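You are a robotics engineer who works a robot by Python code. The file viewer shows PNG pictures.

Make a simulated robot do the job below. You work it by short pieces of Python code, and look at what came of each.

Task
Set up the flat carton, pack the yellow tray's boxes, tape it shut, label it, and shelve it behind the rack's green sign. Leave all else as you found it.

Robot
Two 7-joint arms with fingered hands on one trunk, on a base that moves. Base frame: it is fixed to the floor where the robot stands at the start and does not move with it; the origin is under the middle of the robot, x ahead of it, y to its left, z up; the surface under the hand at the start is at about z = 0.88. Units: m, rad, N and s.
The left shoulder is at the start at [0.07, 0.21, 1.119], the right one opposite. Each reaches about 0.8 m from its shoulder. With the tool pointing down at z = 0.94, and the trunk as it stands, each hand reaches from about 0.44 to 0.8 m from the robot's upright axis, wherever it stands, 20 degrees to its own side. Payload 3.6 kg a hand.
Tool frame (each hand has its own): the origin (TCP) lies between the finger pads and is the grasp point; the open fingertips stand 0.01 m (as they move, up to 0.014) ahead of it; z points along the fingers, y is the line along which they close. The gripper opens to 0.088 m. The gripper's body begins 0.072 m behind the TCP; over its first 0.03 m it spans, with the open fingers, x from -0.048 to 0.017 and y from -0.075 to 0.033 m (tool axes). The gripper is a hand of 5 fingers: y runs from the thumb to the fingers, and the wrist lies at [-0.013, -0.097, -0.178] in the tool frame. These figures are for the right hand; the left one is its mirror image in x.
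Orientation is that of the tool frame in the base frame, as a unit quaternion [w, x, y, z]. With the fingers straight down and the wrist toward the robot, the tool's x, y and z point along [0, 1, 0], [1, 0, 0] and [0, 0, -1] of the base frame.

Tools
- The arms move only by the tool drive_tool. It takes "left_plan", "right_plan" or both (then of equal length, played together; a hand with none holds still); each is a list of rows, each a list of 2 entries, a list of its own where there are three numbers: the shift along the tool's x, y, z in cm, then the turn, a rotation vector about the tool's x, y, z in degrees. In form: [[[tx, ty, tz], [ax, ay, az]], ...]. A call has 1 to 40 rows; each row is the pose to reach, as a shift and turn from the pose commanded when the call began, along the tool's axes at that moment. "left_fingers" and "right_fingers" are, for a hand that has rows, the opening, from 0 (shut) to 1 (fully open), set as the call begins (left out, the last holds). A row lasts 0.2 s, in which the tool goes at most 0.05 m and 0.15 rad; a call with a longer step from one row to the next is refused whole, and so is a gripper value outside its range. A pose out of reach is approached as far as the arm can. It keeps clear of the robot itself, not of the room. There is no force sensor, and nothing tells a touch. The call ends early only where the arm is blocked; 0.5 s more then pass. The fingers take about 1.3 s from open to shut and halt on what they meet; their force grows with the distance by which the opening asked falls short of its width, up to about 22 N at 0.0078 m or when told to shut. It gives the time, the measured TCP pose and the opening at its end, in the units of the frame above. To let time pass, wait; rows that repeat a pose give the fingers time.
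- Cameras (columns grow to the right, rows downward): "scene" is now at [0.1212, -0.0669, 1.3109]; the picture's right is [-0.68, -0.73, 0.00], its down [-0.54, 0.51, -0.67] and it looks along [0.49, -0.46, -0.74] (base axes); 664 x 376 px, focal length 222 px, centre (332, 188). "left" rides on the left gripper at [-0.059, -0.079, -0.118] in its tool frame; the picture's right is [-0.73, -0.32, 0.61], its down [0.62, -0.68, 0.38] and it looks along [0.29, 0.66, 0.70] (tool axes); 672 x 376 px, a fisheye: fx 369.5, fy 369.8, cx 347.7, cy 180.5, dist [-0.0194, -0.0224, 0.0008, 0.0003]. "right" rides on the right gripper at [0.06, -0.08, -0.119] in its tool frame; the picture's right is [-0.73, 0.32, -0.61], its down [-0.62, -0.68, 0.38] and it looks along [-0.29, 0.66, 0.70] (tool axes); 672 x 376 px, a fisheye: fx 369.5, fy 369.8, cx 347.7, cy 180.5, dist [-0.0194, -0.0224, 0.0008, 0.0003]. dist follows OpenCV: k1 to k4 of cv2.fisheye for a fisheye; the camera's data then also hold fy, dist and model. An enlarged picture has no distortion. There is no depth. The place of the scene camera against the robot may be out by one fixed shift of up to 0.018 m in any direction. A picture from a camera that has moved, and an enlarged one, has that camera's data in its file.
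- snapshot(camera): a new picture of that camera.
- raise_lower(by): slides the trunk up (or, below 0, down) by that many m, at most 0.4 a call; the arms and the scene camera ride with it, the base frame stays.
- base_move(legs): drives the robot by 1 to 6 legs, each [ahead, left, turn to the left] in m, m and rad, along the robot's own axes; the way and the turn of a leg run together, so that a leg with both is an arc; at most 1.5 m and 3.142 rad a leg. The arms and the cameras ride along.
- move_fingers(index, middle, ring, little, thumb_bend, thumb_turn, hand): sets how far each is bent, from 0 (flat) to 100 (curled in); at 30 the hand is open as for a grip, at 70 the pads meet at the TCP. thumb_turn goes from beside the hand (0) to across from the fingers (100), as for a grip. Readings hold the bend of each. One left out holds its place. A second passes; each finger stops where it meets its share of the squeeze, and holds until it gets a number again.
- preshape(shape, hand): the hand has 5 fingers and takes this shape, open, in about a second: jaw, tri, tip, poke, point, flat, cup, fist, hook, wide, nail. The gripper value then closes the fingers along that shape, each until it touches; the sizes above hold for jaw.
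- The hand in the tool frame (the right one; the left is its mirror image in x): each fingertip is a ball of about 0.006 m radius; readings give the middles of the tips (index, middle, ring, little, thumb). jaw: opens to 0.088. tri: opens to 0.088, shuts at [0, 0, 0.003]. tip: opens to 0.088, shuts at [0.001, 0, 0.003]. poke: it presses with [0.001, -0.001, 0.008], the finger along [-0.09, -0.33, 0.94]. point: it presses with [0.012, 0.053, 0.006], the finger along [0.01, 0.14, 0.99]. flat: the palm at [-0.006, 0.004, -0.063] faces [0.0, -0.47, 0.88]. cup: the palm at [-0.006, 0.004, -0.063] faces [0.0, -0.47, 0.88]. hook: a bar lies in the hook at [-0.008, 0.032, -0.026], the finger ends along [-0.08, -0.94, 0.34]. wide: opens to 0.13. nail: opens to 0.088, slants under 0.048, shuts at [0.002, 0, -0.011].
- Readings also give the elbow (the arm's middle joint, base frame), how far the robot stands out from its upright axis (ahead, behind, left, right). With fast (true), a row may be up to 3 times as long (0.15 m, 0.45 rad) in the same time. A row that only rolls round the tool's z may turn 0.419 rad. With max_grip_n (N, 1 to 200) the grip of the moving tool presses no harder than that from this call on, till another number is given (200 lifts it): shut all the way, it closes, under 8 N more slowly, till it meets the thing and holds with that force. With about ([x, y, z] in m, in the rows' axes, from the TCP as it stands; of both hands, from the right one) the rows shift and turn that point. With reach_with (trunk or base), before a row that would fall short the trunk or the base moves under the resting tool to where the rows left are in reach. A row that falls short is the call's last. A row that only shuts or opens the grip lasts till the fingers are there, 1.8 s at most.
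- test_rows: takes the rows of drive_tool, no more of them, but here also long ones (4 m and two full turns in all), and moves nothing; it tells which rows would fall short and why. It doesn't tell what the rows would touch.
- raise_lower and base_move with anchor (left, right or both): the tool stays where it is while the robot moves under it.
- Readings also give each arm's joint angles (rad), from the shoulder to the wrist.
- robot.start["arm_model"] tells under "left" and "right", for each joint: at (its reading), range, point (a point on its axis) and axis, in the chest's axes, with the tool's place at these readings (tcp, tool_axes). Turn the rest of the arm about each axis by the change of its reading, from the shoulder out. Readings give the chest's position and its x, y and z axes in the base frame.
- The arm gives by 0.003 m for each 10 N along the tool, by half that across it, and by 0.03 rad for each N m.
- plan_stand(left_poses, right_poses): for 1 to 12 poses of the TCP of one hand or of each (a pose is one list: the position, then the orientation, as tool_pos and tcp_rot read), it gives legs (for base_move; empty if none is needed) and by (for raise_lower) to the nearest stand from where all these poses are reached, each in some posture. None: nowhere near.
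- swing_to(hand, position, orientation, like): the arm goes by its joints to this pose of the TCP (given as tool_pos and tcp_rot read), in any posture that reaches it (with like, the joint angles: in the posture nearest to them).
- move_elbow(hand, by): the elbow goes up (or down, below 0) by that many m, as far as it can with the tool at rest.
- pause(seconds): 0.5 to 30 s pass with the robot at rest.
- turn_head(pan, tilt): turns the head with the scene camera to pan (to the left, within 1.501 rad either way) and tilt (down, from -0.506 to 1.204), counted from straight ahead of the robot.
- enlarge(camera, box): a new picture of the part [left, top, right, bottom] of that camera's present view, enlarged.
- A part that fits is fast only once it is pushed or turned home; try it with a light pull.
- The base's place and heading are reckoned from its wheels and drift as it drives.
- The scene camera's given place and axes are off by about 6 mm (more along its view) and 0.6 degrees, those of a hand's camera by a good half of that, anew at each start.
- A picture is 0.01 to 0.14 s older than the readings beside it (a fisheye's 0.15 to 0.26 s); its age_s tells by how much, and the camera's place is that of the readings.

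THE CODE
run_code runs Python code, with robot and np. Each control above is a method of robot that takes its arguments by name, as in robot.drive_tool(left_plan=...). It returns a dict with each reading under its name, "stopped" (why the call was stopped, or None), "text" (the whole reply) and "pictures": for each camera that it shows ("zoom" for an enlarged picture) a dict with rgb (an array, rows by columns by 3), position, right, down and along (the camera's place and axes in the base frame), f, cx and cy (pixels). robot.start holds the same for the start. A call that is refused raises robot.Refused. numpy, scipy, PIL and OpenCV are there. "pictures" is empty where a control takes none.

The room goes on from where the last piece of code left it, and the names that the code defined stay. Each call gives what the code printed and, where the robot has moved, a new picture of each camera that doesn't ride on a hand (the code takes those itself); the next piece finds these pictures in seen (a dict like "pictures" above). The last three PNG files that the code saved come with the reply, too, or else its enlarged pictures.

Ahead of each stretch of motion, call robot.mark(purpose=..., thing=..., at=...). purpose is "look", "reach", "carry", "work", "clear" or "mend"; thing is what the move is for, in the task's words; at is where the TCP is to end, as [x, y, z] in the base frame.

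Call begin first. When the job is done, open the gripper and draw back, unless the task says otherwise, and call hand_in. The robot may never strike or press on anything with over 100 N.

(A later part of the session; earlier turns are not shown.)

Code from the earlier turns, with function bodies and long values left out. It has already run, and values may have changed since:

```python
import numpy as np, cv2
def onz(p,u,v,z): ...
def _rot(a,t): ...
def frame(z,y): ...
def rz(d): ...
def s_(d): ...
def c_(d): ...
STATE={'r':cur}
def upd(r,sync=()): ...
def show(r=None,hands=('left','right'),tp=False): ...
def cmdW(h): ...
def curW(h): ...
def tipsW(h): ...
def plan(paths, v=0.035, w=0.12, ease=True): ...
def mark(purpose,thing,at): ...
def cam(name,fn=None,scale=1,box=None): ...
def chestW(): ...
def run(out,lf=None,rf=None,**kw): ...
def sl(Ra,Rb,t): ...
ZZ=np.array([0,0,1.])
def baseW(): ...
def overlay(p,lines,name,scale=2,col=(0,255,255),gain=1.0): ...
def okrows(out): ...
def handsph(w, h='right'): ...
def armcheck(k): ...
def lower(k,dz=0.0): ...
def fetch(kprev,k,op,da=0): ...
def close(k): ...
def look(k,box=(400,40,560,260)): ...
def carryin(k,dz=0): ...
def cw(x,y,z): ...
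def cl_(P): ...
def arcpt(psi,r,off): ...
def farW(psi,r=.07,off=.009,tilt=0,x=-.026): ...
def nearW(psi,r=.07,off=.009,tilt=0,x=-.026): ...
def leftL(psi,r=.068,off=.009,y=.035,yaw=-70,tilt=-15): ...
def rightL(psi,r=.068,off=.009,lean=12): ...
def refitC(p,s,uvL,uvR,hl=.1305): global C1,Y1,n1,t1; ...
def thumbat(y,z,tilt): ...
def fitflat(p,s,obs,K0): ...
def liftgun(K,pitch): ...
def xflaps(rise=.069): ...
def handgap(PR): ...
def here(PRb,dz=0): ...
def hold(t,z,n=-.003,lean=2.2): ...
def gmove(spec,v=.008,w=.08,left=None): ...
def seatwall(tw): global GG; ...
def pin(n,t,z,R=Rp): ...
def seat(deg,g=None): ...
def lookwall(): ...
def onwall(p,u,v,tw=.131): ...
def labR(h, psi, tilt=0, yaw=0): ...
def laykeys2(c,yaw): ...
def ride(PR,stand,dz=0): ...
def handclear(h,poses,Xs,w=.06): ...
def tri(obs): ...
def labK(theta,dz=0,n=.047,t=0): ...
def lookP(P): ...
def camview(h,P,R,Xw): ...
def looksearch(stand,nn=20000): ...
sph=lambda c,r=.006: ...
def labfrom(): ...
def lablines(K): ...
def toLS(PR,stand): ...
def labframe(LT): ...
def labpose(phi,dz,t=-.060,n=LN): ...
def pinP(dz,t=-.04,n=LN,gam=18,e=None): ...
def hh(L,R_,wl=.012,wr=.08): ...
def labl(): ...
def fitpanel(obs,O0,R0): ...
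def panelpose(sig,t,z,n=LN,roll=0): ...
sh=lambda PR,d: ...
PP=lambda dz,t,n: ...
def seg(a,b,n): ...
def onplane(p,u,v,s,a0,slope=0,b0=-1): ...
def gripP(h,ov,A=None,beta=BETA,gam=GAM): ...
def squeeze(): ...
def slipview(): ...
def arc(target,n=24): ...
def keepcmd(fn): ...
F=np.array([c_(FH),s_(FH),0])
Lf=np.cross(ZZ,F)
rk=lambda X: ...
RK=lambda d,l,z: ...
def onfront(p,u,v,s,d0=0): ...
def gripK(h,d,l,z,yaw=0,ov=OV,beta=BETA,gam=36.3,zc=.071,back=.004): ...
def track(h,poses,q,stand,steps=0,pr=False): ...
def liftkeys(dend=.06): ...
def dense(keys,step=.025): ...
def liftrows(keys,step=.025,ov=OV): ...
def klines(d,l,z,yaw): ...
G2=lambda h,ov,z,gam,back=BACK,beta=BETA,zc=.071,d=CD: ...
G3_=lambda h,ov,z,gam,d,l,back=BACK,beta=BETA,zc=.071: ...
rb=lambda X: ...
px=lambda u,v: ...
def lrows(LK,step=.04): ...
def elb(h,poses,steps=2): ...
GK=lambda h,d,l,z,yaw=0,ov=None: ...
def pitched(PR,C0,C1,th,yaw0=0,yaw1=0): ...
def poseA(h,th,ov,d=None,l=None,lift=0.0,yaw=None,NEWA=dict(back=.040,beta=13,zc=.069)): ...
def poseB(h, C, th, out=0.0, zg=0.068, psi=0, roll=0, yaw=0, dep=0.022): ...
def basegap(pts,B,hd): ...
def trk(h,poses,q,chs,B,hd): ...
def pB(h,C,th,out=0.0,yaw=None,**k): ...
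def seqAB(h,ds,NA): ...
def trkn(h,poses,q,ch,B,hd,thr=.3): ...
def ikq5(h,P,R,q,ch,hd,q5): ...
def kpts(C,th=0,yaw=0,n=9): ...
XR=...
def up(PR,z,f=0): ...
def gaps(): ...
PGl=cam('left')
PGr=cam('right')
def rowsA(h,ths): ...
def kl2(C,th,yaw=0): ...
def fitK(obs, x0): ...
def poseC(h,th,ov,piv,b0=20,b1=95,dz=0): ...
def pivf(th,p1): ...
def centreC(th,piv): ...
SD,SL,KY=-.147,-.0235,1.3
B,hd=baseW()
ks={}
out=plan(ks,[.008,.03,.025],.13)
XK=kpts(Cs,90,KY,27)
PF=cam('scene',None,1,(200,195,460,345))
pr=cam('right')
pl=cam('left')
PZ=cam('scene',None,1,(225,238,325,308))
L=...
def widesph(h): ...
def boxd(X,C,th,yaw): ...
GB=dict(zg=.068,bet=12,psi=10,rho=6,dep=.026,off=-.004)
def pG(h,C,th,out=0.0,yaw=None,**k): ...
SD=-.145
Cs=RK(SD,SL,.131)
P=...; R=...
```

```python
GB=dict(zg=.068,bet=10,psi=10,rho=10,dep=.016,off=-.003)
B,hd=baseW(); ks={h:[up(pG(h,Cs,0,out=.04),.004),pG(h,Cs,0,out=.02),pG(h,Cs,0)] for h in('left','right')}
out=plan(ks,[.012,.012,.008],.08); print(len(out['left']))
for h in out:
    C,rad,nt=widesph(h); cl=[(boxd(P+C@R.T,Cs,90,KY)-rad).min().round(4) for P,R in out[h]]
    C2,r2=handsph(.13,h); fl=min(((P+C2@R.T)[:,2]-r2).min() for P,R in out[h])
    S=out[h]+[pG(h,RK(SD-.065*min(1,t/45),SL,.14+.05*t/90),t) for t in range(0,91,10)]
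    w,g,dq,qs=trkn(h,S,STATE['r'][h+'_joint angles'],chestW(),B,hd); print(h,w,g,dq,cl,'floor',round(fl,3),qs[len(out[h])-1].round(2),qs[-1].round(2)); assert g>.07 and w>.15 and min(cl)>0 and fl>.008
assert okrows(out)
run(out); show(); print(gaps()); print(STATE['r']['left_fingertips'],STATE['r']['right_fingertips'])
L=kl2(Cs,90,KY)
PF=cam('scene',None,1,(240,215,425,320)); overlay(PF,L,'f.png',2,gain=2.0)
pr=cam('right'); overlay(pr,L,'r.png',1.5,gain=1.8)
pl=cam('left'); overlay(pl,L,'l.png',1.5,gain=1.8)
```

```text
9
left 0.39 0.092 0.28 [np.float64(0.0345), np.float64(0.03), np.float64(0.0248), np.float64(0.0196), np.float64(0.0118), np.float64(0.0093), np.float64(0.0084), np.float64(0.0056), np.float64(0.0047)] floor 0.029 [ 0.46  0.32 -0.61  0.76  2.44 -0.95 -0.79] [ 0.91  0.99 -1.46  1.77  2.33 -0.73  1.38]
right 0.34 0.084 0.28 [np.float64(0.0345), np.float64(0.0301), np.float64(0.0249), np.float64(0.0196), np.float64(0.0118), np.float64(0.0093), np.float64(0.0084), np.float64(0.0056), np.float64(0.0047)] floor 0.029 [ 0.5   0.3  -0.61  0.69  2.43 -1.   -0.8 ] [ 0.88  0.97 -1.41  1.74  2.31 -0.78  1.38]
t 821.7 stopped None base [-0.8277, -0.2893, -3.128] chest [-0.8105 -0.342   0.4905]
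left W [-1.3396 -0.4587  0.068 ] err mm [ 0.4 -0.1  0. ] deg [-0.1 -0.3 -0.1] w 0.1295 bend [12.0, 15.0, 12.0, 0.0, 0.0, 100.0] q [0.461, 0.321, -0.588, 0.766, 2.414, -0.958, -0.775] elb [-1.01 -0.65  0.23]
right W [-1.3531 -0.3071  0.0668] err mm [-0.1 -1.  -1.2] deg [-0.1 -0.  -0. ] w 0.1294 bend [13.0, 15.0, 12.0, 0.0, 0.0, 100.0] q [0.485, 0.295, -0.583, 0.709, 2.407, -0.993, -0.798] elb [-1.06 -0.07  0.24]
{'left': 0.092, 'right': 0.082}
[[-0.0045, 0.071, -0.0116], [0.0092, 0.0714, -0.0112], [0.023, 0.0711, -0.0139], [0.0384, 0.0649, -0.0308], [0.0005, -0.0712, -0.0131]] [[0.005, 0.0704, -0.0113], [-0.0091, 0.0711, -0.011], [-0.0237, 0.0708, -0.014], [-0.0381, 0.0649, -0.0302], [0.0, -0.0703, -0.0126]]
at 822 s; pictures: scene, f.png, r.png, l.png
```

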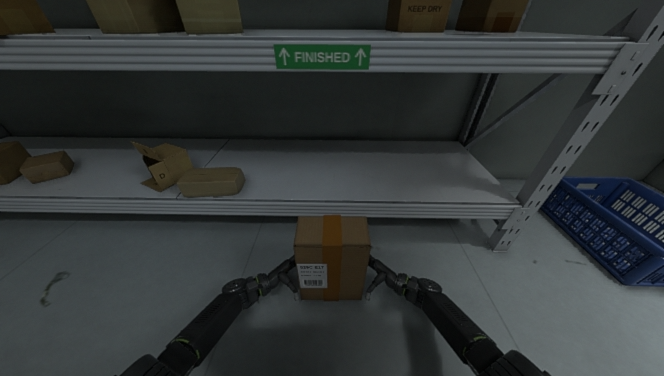

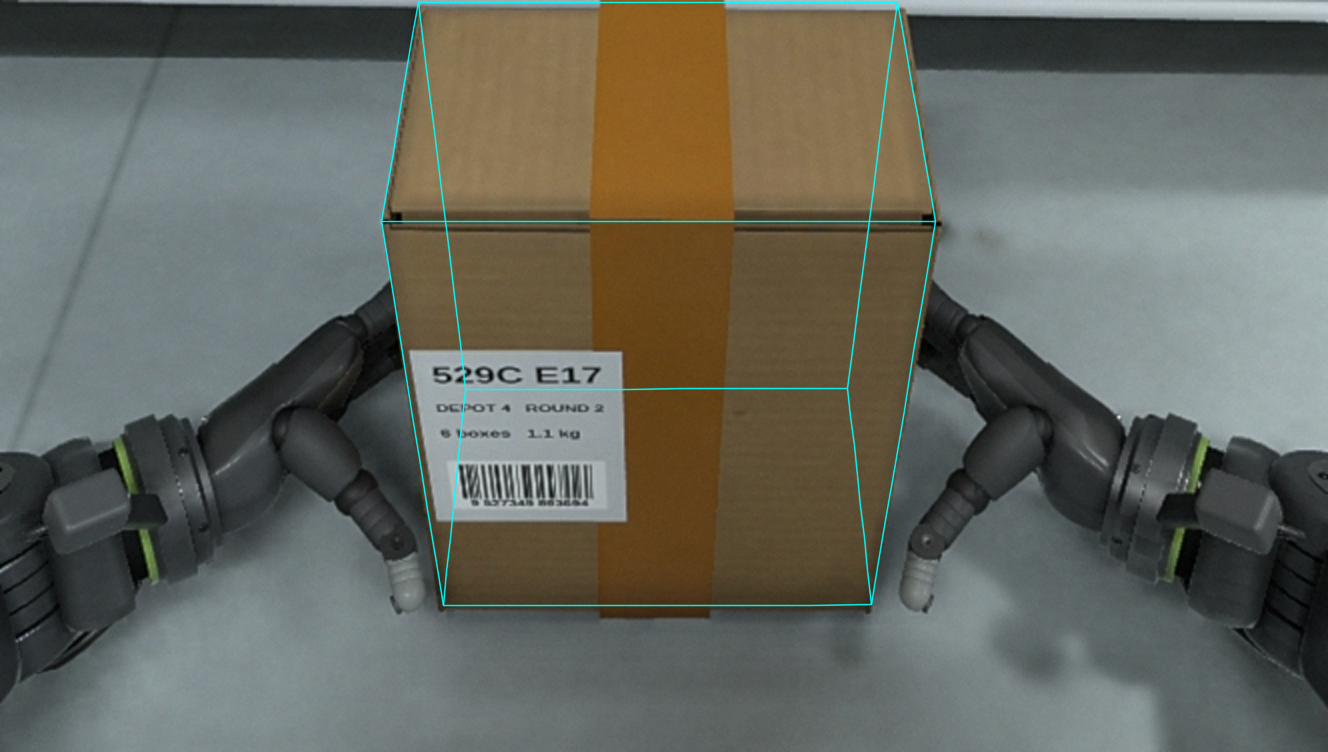

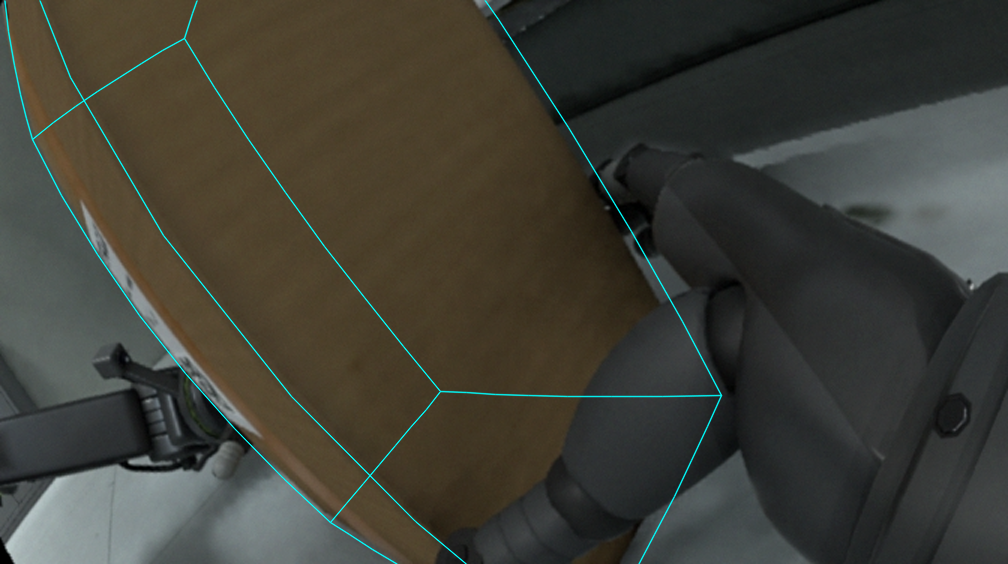

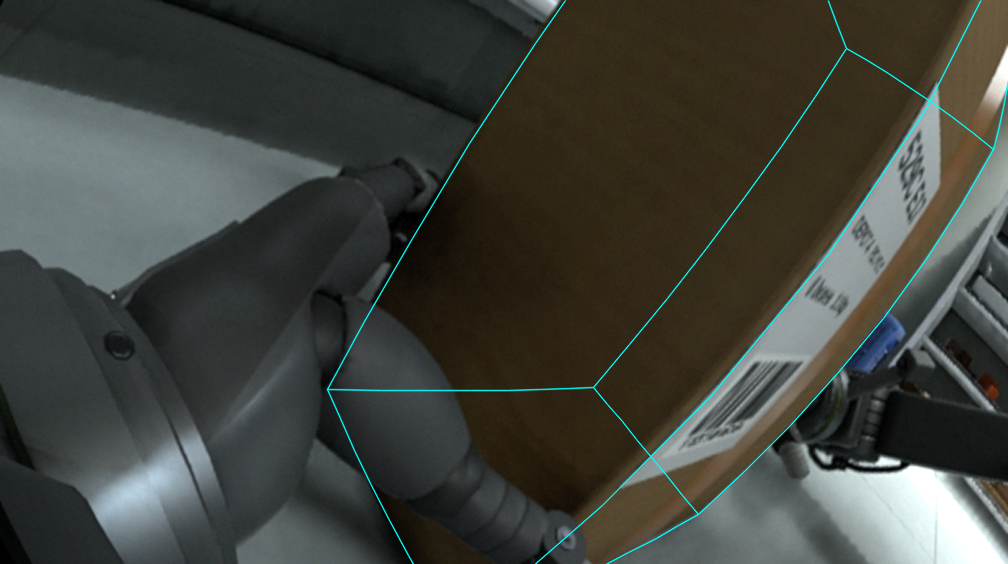

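```python
SL=-.0225; Cs=RK(SD,SL,.131)
out={h:[pG(h,Cs,0)]*4 for h in('left','right')}
try: run(out,lf=0,rf=0,max_grip_n=200)
except RuntimeError as e: print(e)
squeeze(); show()
for h in out: print(h,[np.round((np.array(t)-Cs)@np.c_[rz(KY)@F,rz(KY)@Lf,ZZ],4).tolist() for t in tipsW(h)])
L=kl2(Cs,90,KY)
PF=cam('scene',None,1,(240,215,425,320)); overlay(PF,L,'f.png',2,gain=2.0)
PGr=cam('right'); overlay(PGr,[],'r.png',1.5,gain=1.8)
PGl=cam('left'); overlay(PGl,[],'l.png',1.5,gain=1.8)
```

```text
left err tool mm [-1.   1.  -1.5] rot [-0.1  0.1  0.4] bend [14.0, 23.0, 26.0, 26.0, 0.0, 100.0] tips [[-0.006, 0.069, -0.011], [0.009, 0.06, -0.004], [0.023, 0.056, -0.002], [0.001, -0.06, -0.004]]
right err tool mm [-1.   0.4 -0.4] rot [-0.2  0.1 -0.1] bend [17.0, 25.0, 27.0, 29.0, 1.0, 100.0] tips [[0.005, 0.066, -0.009], [-0.009, 0.057, 0.001], [-0.023, 0.054, -0.002], [0.0, -0.06, -0.004]]
span 0.1547 cmd 0.153
t 823.0 stopped None base [-0.8277, -0.2893, -3.127] chest [-0.8105 -0.342   0.4906]
left W [-1.3408 -0.4608  0.0694] err mm [-0.9 -1.2  1.4] deg [-0.1  0.4  0. ] w 0.1134 bend [14.0, 23.0, 26.0, 26.0, 0.0, 100.0] q [0.459, 0.319, -0.581, 0.763, 2.414, -0.962, -0.787] elb [-1.01 -0.65  0.23]
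right W [-1.3535 -0.3066  0.0672] err mm [-0.6  0.5 -0.8] deg [-0.2  0.1 -0.2] w 0.11 bend [17.0, 25.0, 27.0, 29.0, 1.0, 100.0] q [0.487, 0.295, -0.583, 0.707, 2.407, -0.991, -0.798] elb [-1.06 -0.07  0.24]
Traceback (most recent call last):
  File "code377", line 6, in <module>
    for h in out: print(h,[np.round((np.array(t)-Cs)@np.c_[rz(KY)@F,rz(KY)@Lf,ZZ],4).tolist() for t in tipsW(h)])
                                                                                                       ~~~~~^^^
  File "code14", line 19, in tipsW
    def tipsW(h): return np.array([Wi(t) for t in tips(STATE['r'],h)])
                                                  ~~~~^^^^^^^^^^^^^^
TypeError: 'list' object is not callable
at 823 s; pictures: scene
```

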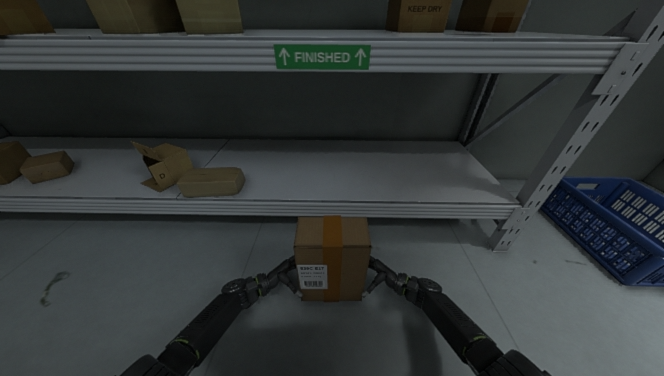

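```python
def tipsW(h):
    P,R=curW(h); return np.array([P+R@np.array(t) for t in STATE['r'][h+'_fingertips']])
for h in out: print(h,[np.round((np.array(t)-Cs)@np.c_[rz(KY)@F,rz(KY)@Lf,ZZ],4).tolist() for t in tipsW(h)])
print(STATE['r']['text'][:900])
L=kl2(Cs,90,KY)
PF=cam('scene',None,1,(240,215,425,320)); overlay(PF,L,'f.png',2,gain=2.0)
PGr=cam('right'); overlay(PGr,[],'r.png',1.5,gain=1.8)
PGl=cam('left'); overlay(PGl,[],'l.png',1.5,gain=1.8)
```

```text
left [[0.0658, 0.0752, -0.0434], [0.0589, 0.0723, -0.0603], [0.0569, 0.0738, -0.0751], [0.0567, 0.0934, -0.0858], [-0.0597, 0.0916, -0.0703]]
right [[0.0624, -0.0737, -0.0478], [0.0549, -0.0682, -0.0644], [0.0544, -0.074, -0.0775], [0.0547, -0.0916, -0.0886], [-0.0601, -0.0909, -0.0711]]
clock: 823.0
left_tool_pos: [-1.3651, -0.3828, 0.0694]
left_tcp_rot: [0.439, -0.47, 0.616, 0.455]
left_width: 0.1134
left_shape: wide
left_bend: [14.0, 23.0, 26.0, 26.0, 0.0, 100.0]
left_fingertips: [[-0.006, 0.0692, -0.0108], [0.0086, 0.0605, -0.0036], [0.0229, 0.0561, -0.0018], [0.0366, 0.0509, -0.0186], [0.0006, -0.0599, -0.0038]]
left_joint angles: [0.459, 0.319, -0.581, 0.763, 2.414, -0.962, -0.787]
left_elbow: [-1.0408, -0.5884, 0.2341]
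right_tool_pos: [-1.3689, -0.2282, 0.0672]
right_tcp_rot: [0.444, 0.626, -0.454, 0.453]
right_width: 0.11
right_shape: wide
right_bend: [17.0, 25.0, 27.0, 29.0, 1.0, 100.0]
right_fingertips: [[0.0049, 0.0661, -0.0088], [-0.009, 0.0573, 0.0008], [-0.0226, 0.0539, -0.0022], [-0.0364, 0.0497, -0.0172], [0.0005, -0.0597, -0.0041]]
right_joint angles: [0.487, 0.295, -0.583, 0.707, 2.407, -0.991, -0.798]
right_elbow: [-1.0613, -0.0135, 0.2405]
left joints
at 823 s; pictures: f.png, r.png, l.png
```

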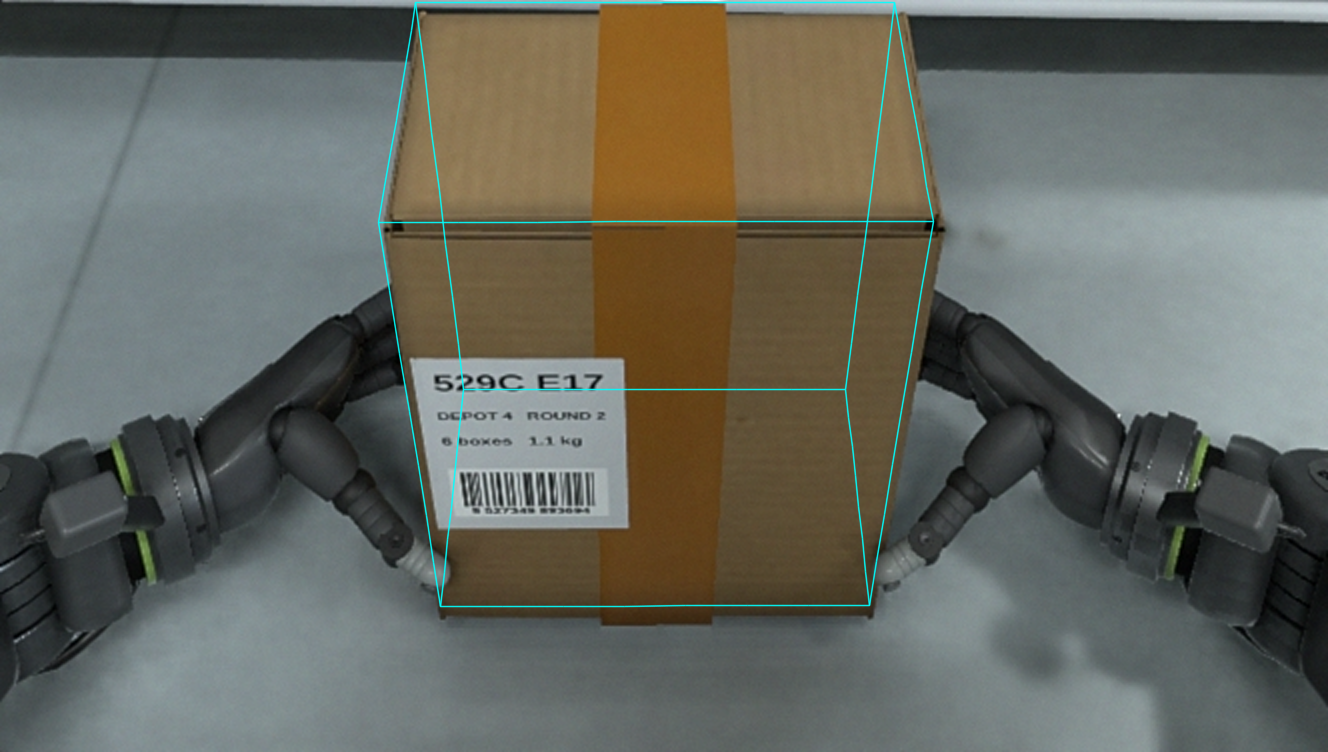

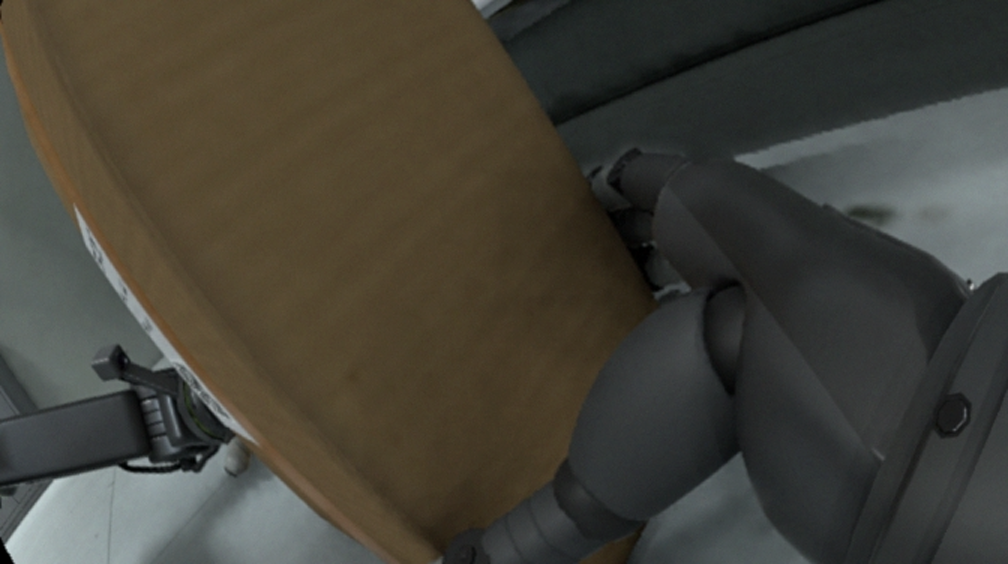

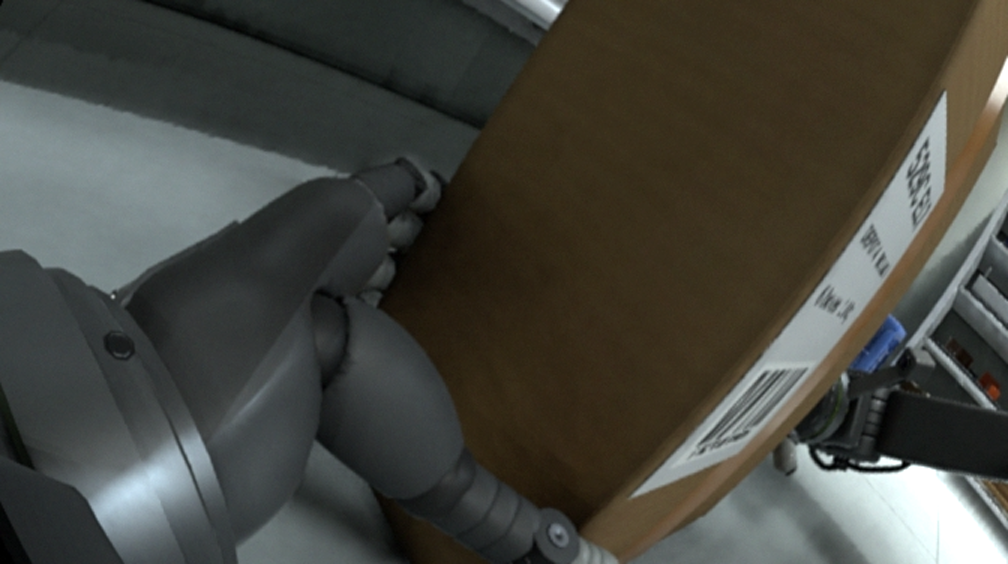

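```python
PRE=-.0025
out=plan({h:[pG(h,Cs,0,out=PRE),pG(h,Cs+ZZ*.012,0,out=PRE),pG(h,RK(SD-.02,SL,.155),3,out=PRE)] for h in('left','right')},[.001,.005,.01]); print(len(out['left'])); assert okrows(out)
mark('carry','carton',pG('right',RK(.035,-.01,.72),90)[0])
try: run(out)
except RuntimeError as e: print(e)
squeeze(); print(gaps())
Cn=RK(SD-.02,SL,.155)
L=kl2(Cn,93,KY)
PF=cam('scene',None,1,(230,205,435,325)); overlay(PF,L,'f.png',2,gain=2.0)
_=slipview()
```

```text
9
left err tool mm [ 2.  -2.1 -2.1] rot [ 0.1  0.  -0.2] bend [21.0, 24.0, 25.0, 20.0, 0.0, 100.0] tips [[-0.004, 0.063, -0.008], [0.009, 0.058, -0.002], [0.024, 0.057, -0.005], [0.0, -0.055, -0.002]]
right err tool mm [-5.2  0.9 -1.6] rot [-0.1 -0.1  0. ] bend [24.0, 26.0, 27.0, 26.0, 2.0, 99.0] tips [[0.004, 0.059, -0.007], [-0.01, 0.056, 0.0], [-0.024, 0.054, -0.002], [-0.001, -0.057, -0.001]]
span 0.1531 cmd 0.148
{'left': 0.102, 'right': 0.094}
at 825 s; pictures: scene, f.png, slip.png
```

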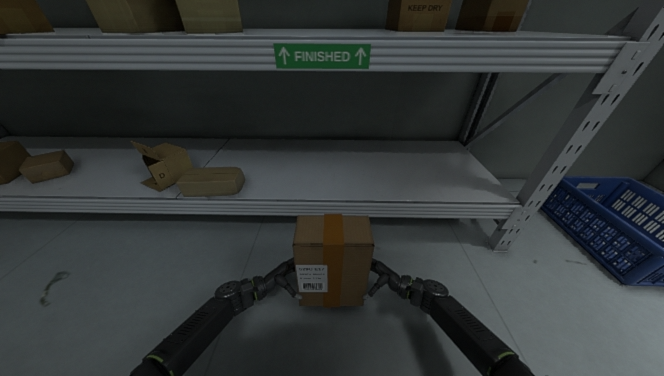

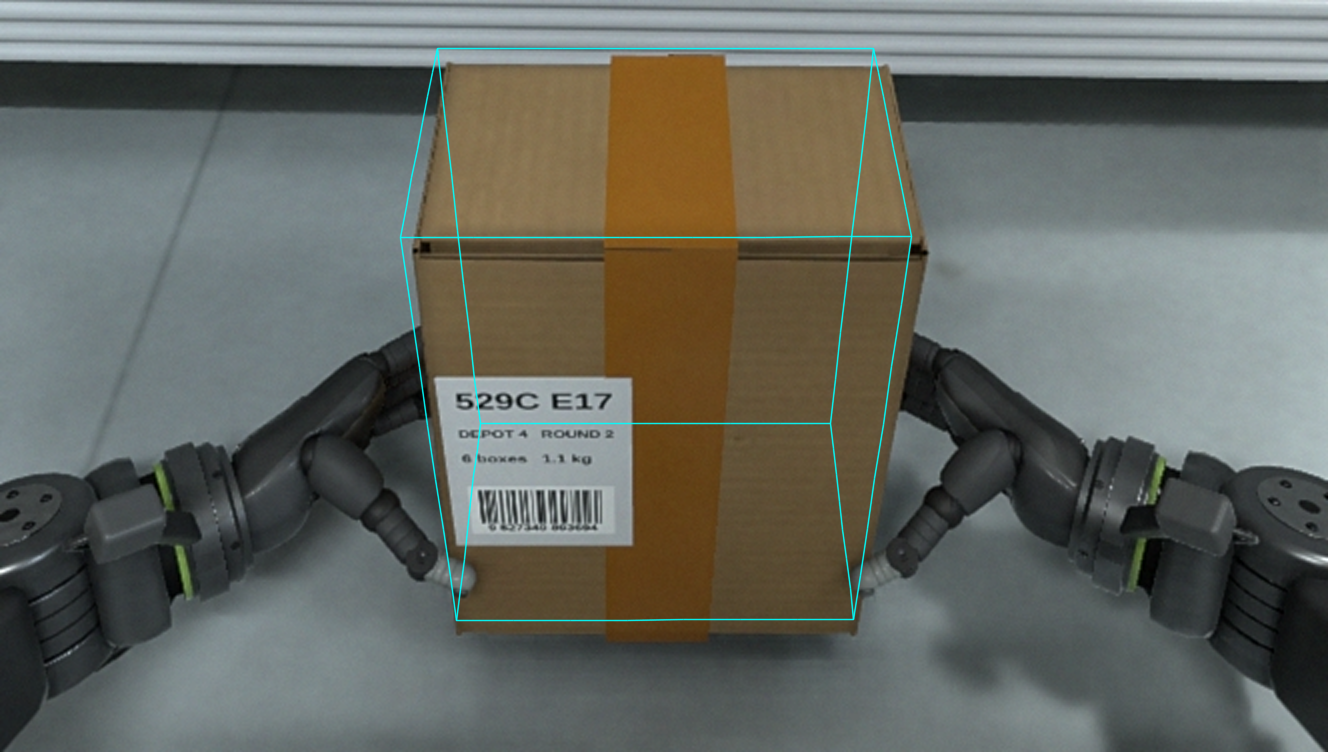

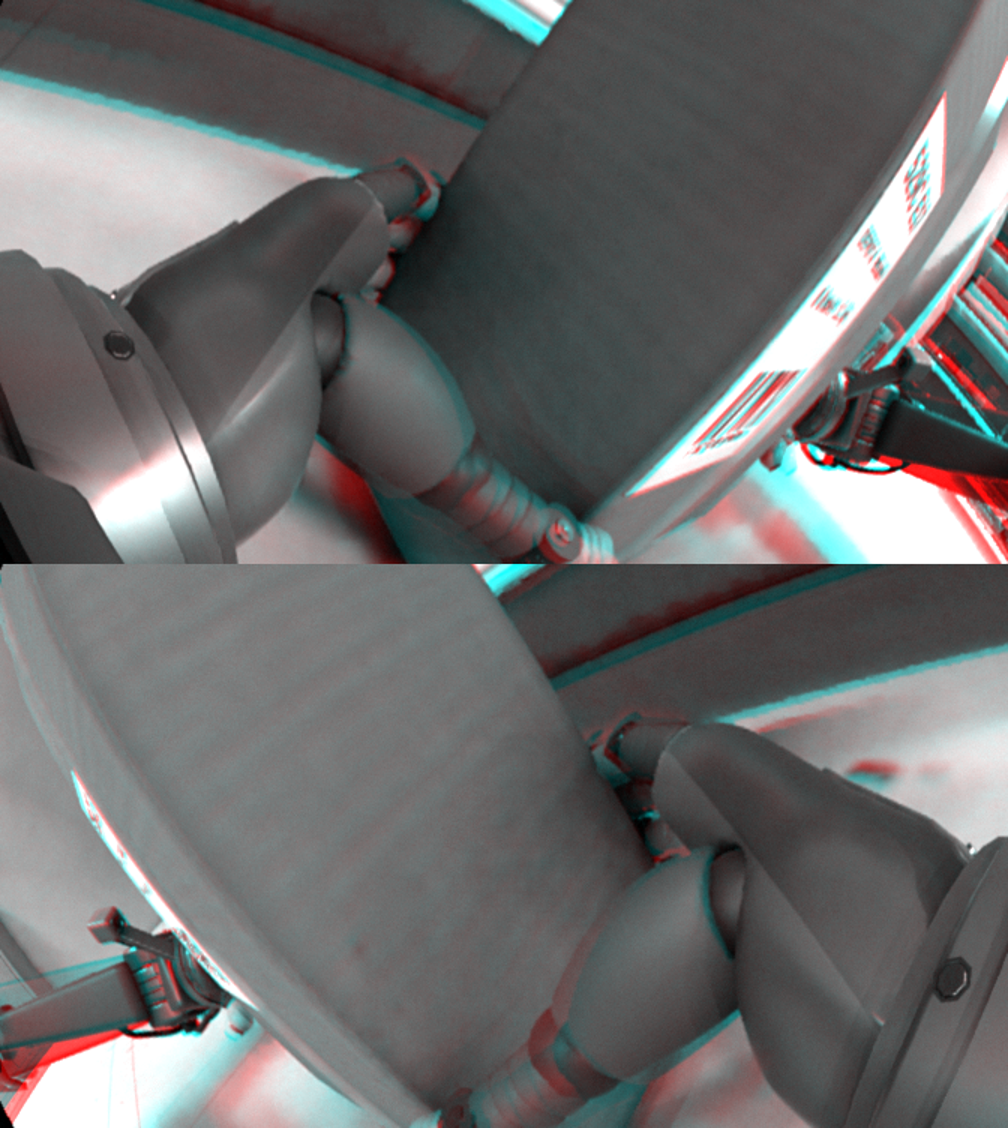

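```python
def cen(t): return RK(np.interp(t,[3,45,90],[SD-.02,-.21,-.205]),SL,np.interp(t,[3,45,90],[.155,.178,.19]))
tA=np.r_[5,np.arange(10,86,5),88]
out={h:[pG(h,cen(t),t,out=PRE) for t in tA] for h in('left','right')}; assert okrows(out)
try: run(out)
except RuntimeError as e: print(e)
squeeze(); show()
L=kl2(cen(88),178,KY)
PF=cam('scene',None,1,(230,205,435,355)); overlay(PF,L,'f.png',2,gain=2.0)
_=slipview()
```

```text
left err tool mm [-0.5  1.1 -2.5] rot [-0.2  0.2  0. ] bend [20.0, 23.0, 24.0, 19.0, 0.0, 100.0] tips [[-0.005, 0.064, -0.009], [0.01, 0.06, -0.002], [0.023, 0.058, -0.005], [0.001, -0.054, -0.002]]
right err tool mm [-1.1  2.8 -3.9] rot [-0.2  0.4 -0.2] bend [23.0, 25.0, 26.0, 26.0, 13.0, 99.0] tips [[0.005, 0.061, -0.006], [-0.01, 0.056, 0.0], [-0.023, 0.056, -0.002], [0.0, -0.056, -0.002]]
span 0.1537 cmd 0.148
t 829.6 stopped None base [-0.8277, -0.2893, -3.128] chest [-0.8107 -0.3398  0.4904]
left W [-1.2212 -0.4505  0.189 ] err mm [-1.  -2.3 -1.3] deg [-0.2  0.1 -0.1] w 0.1117 bend [20.0, 23.0, 24.0, 19.0, 0.0, 100.0] q [0.93, 0.986, -1.487, 1.751, 2.353, -0.726, 1.323] elb [-1.   -0.81  0.37]
right W [-1.2332 -0.2973  0.1868] err mm [-0.5  3.5 -3.5] deg [ 0.   0.2 -0.4] w 0.1036 bend [23.0, 25.0, 26.0, 26.0, 13.0, 99.0] q [0.895, 0.969, -1.447, 1.738, 2.325, -0.742, 1.333] elb [-1.07  0.09  0.37]
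at 830 s; pictures: scene, f.png, slip.png
```

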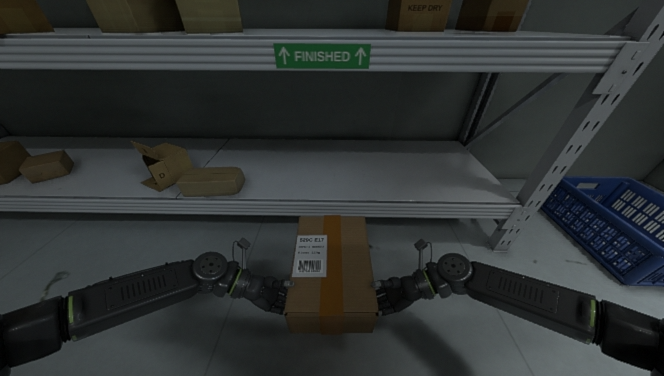

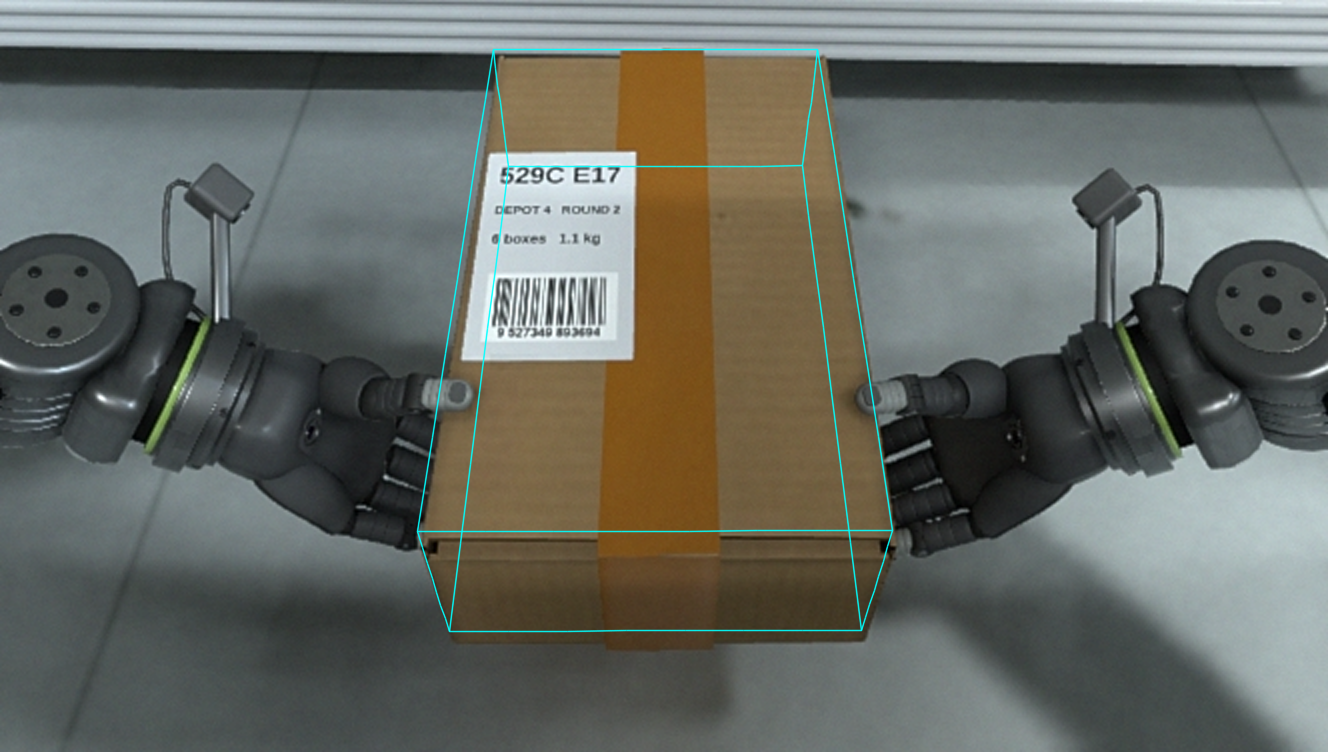

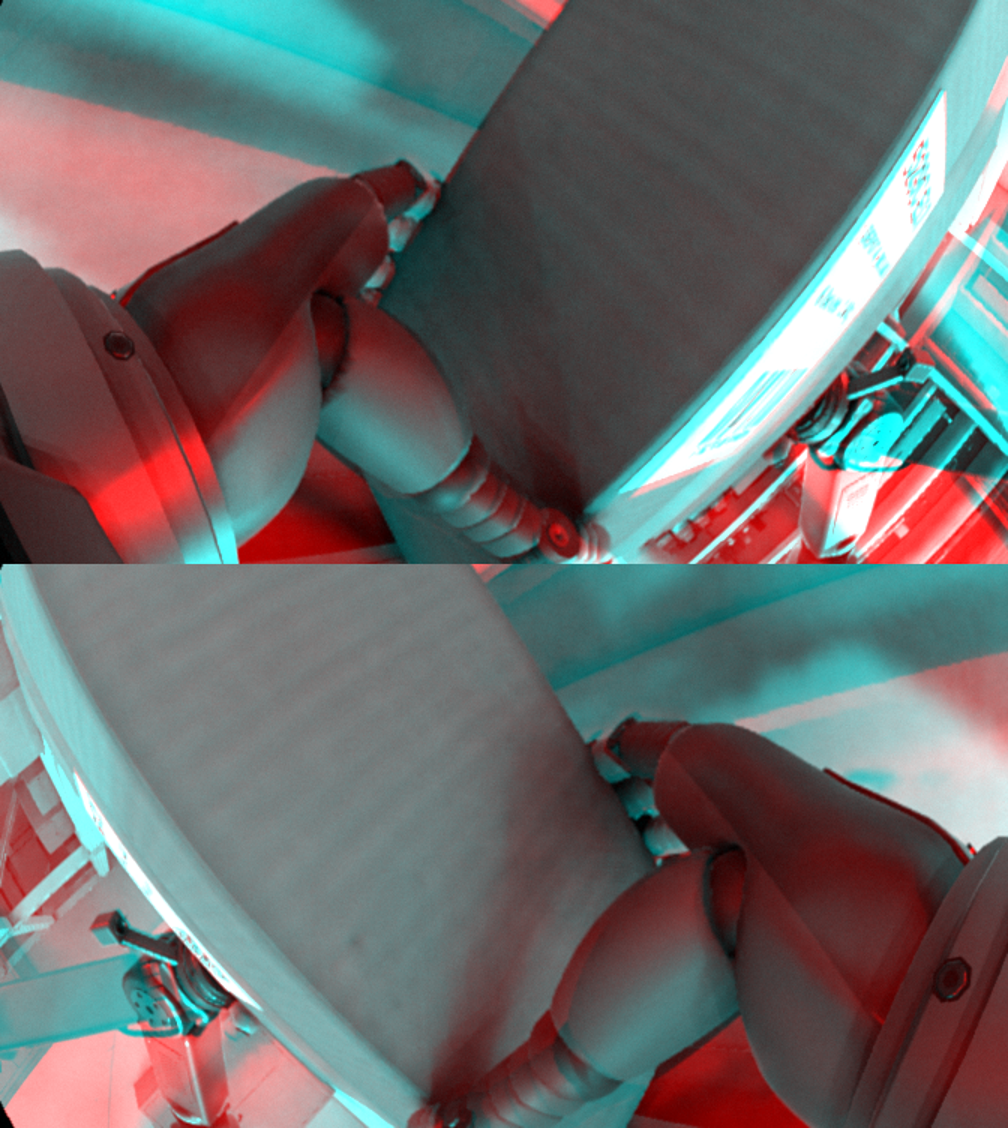

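```python
REL={h:(cmdW(h)[0]-cen(88),cmdW(h)[1]) for h in('left','right')}; z0=chestW()[2]
PGl=cam('left'); PGr=cam('right')
r=upd(robot.raise_lower(by=.16),('left','right')); print(r['stopped']); squeeze(); show()
_=slipview()
```

```text
None
left err tool mm [0. 0. 0.] rot [0. 0. 0.] bend [20.0, 24.0, 24.0, 19.0, 0.0, 100.0] tips [[-0.005, 0.064, -0.009], [0.01, 0.06, -0.002], [0.024, 0.057, -0.004], [0.0, -0.054, -0.002]]
right err tool mm [0. 0. 0.] rot [0. 0. 0.] bend [23.0, 26.0, 27.0, 27.0, 11.0, 98.0] tips [[0.005, 0.06, -0.007], [-0.01, 0.056, 0.001], [-0.023, 0.054, -0.002], [0.0, -0.056, -0.002]]
span 0.1554 cmd 0.1554
t 832.2 stopped None base [-0.8277, -0.2893, -3.128] chest [-0.8111 -0.3423  0.6483]
left W [-1.221  -0.4514  0.3493] err mm [0. 0. 0.] deg [0. 0. 0.] w 0.1115 bend [20.0, 24.0, 24.0, 19.0, 0.0, 100.0] q [0.941, 0.988, -1.501, 1.754, 2.36, -0.719, 1.318] elb [-1.   -0.81  0.54]
right W [-1.234  -0.2966  0.3451] err mm [0. 0. 0.] deg [0. 0. 0.] w 0.1026 bend [23.0, 26.0, 27.0, 27.0, 11.0, 98.0] q [0.908, 0.969, -1.461, 1.738, 2.328, -0.74, 1.333] elb [-1.07  0.09  0.53]
at 832 s; pictures: scene, slip.png
```

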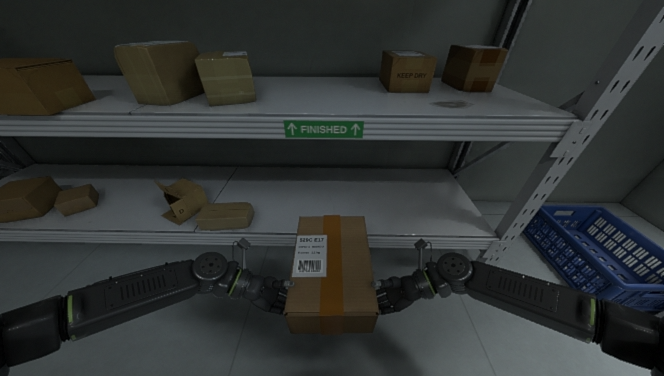

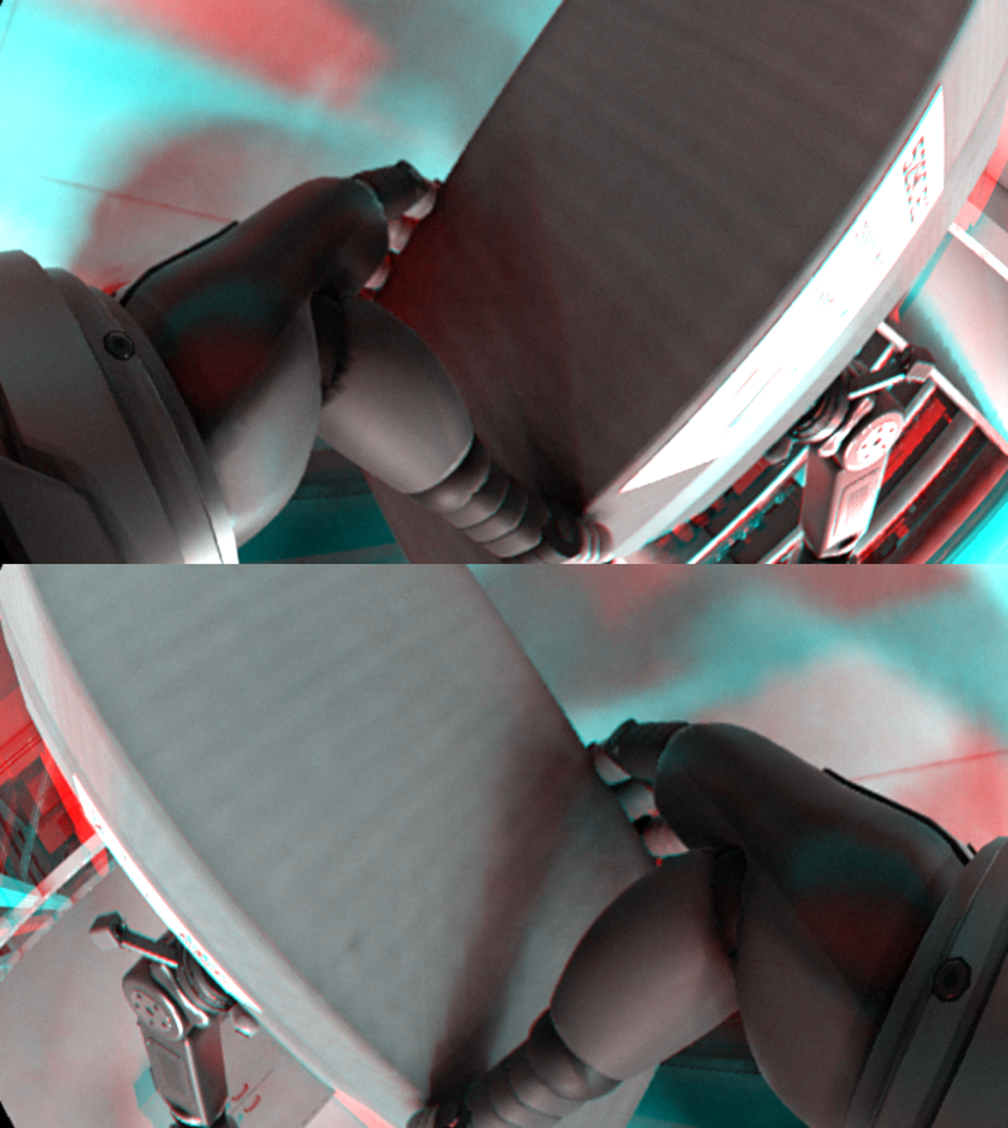

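```python
r=upd(robot.raise_lower(by=.4),('left','right')); print(r['stopped']); squeeze(); show()
_=slipview()
PF=cam('scene',None,1,(200,175,465,355)); overlay(PF,[],'f.png',2,gain=1.6); print(PF['rgb'].shape)
```

```text
None
left err tool mm [0. 0. 0.] rot [0. 0. 0.] bend [20.0, 24.0, 25.0, 19.0, 0.0, 100.0] tips [[-0.004, 0.063, -0.007], [0.01, 0.059, -0.001], [0.024, 0.056, -0.003], [0.002, -0.055, -0.002]]
right err tool mm [0. 0. 0.] rot [0. 0. 0.] bend [23.0, 26.0, 27.0, 29.0, 7.0, 98.0] tips [[0.005, 0.061, -0.006], [-0.01, 0.056, 0.001], [-0.023, 0.054, -0.002], [-0.001, -0.056, -0.002]]
span 0.1548 cmd 0.1548
t 837.6 stopped None base [-0.8277, -0.2893, -3.128] chest [-0.8121 -0.3406  1.0492]
left W [-1.2223 -0.4523  0.7486] err mm [0. 0. 0.] deg [0. 0. 0.] w 0.1098 bend [20.0, 24.0, 25.0, 19.0, 0.0, 100.0] q [0.948, 0.991, -1.506, 1.759, 2.353, -0.717, 1.328] elb [-1.   -0.81  0.94]
right W [-1.2337 -0.298   0.7445] err mm [0. 0. 0.] deg [0. 0. 0.] w 0.1038 bend [23.0, 26.0, 27.0, 29.0, 7.0, 98.0] q [0.915, 0.972, -1.47, 1.745, 2.327, -0.733, 1.335] elb [-1.07  0.09  0.93]
(376, 664, 3)
at 838 s; pictures: scene, slip.png, f.png
```

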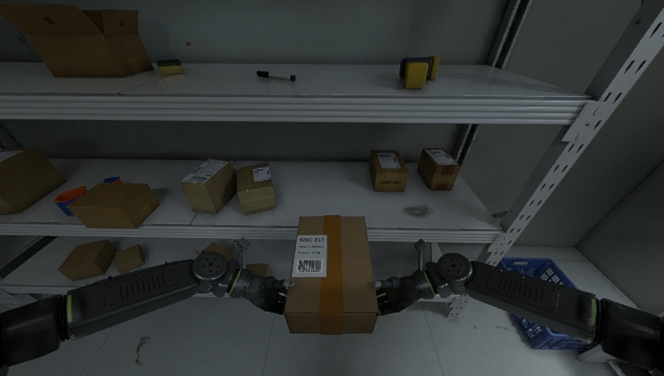

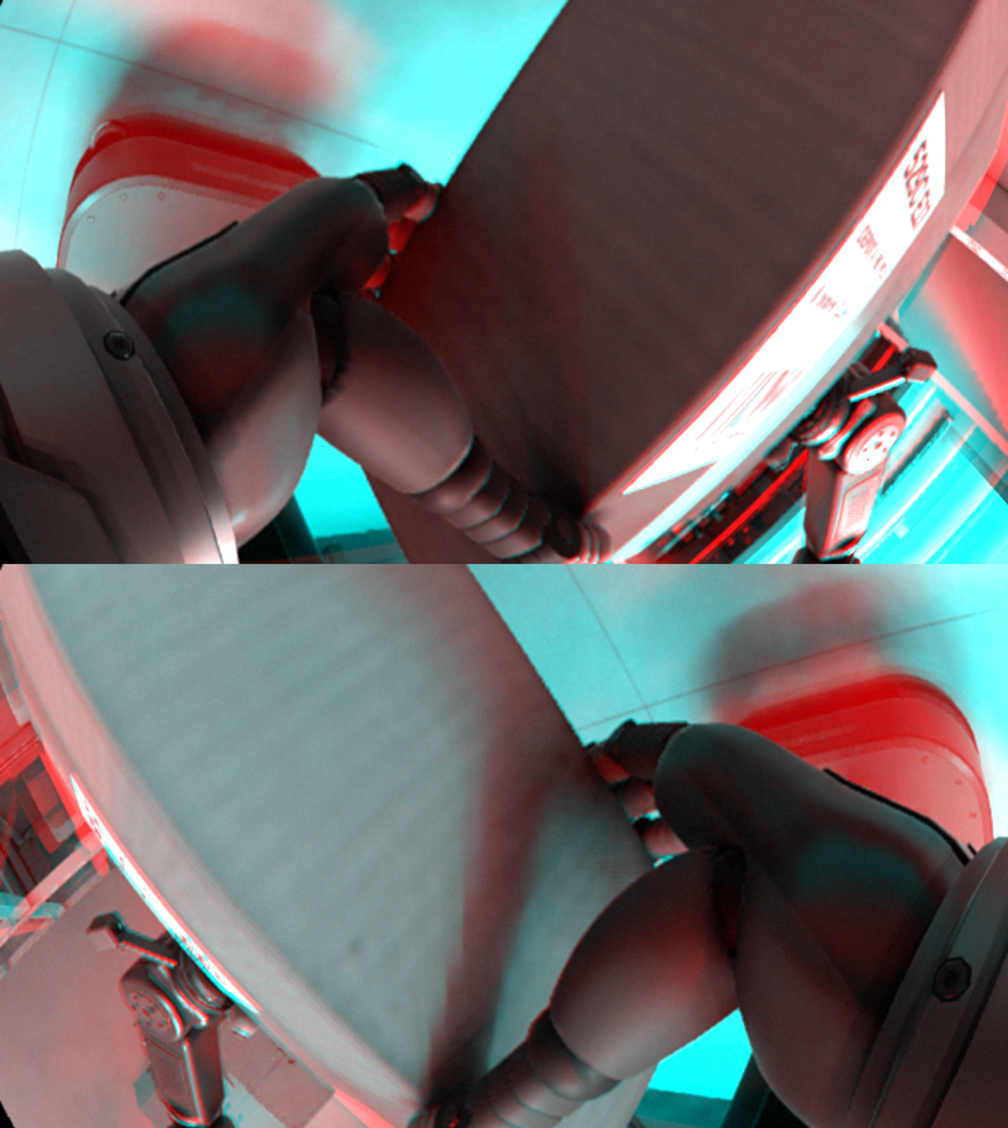

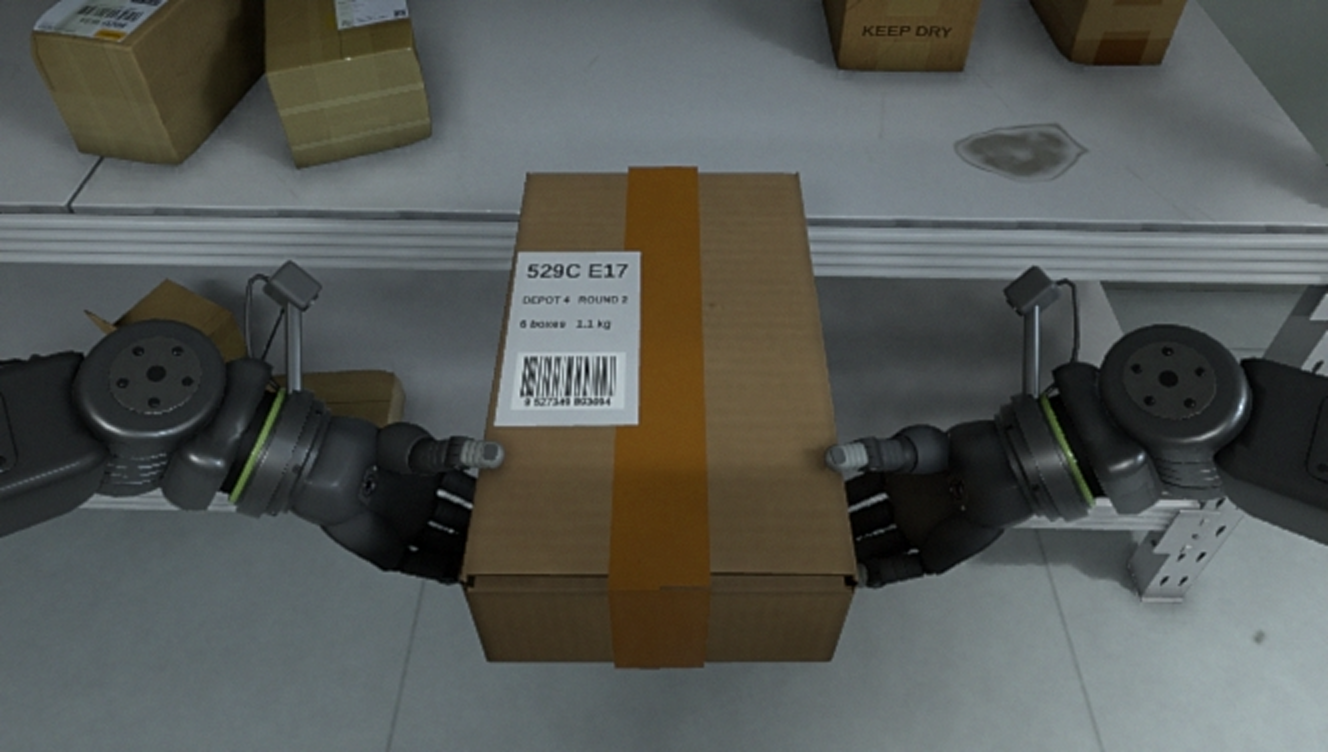

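```python
xK=fitK([(PF,2,(528,173),(1,1,1)),(PF,2,(799,173),(1,-1,1)),(PF,2,(859,581),(-1,-1,1)),(PF,2,(461,580),(-1,1,1)),(PF,2,(488,661),(-1,1,-1)),(PF,2,(832,660),(-1,-1,-1))],[-.2,-.025,.74,0,0,0])
Z=lambda u,v,z:rk(onz(PF,(u+.5)/2-.5,(v+.5)/2-.5,z)).round(3).tolist()
print('shelf plate edge',Z(100,209,.667),Z(490,214,.667),Z(850,220,.667),Z(1250,227,.667))
print('beam lower edge',[np.round(onfront(PF,u,v,2,0),3).tolist() for u,v in((100,261),(480,267),(900,277),(1250,283))])
print('left parcel',Z(297,167,.667),Z(431,137,.667),'top',Z(266,72,.78),Z(415,44,.78),'right parcel',Z(839,70,.667),Z(963,70,.667))
for h in('left','right'): print(h,rk(curW(h)[0]).round(4),[rk(t).round(3).tolist() for t in tipsW(h)])
print(rk(baseW()[0]).round(4),np.degrees(baseW()[1]))
pr=cam('right'); overlay(pr,kl2(RK(*xK[:3]),xK[3],xK[4]),'r.png',1.5,gain=1.5)
pl=cam('left'); overlay(pl,kl2(RK(*xK[:3]),xK[3],xK[4]),'l.png',1.5,gain=1.5)
```

```text
fit [-0.2072 -0.0253  0.7472 -1.7864  0.7238 -0.3535] rms mm 0.4
lowest near/far [[-0.3365, -0.0273, 0.6921], [-0.0747, -0.024, 0.7003]]
shelf plate edge [0.006, 0.458, 0.667] [0.008, 0.125, 0.667] [0.007, -0.181, 0.667] [0.007, -0.516, 0.667]
beam lower edge [[-0.0, 0.477, 0.606], [-0.0, 0.138, 0.607], [-0.0, -0.232, 0.603], [-0.0, -0.538, 0.603]]
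left parcel [0.061, 0.307, 0.667] [0.103, 0.196, 0.667] top [0.055, 0.304, 0.78] [0.096, 0.191, 0.78] right parcel [0.214, -0.199, 0.667] [0.217, -0.326, 0.667]
left [-0.2676  0.054   0.7486] [[-0.251, 0.051, 0.687], [-0.266, 0.047, 0.689], [-0.28, 0.052, 0.688], [-0.289, 0.072, 0.685], [-0.279, 0.064, 0.802]]
right [-0.2658 -0.1007  0.7445] [[-0.249, -0.096, 0.685], [-0.266, -0.092, 0.689], [-0.278, -0.098, 0.688], [-0.289, -0.116, 0.688], [-0.276, -0.112, 0.799]]
[-0.6866 -0.0361  0.    ] -175.92096141696797
at 838 s; pictures: r.png, l.png
```

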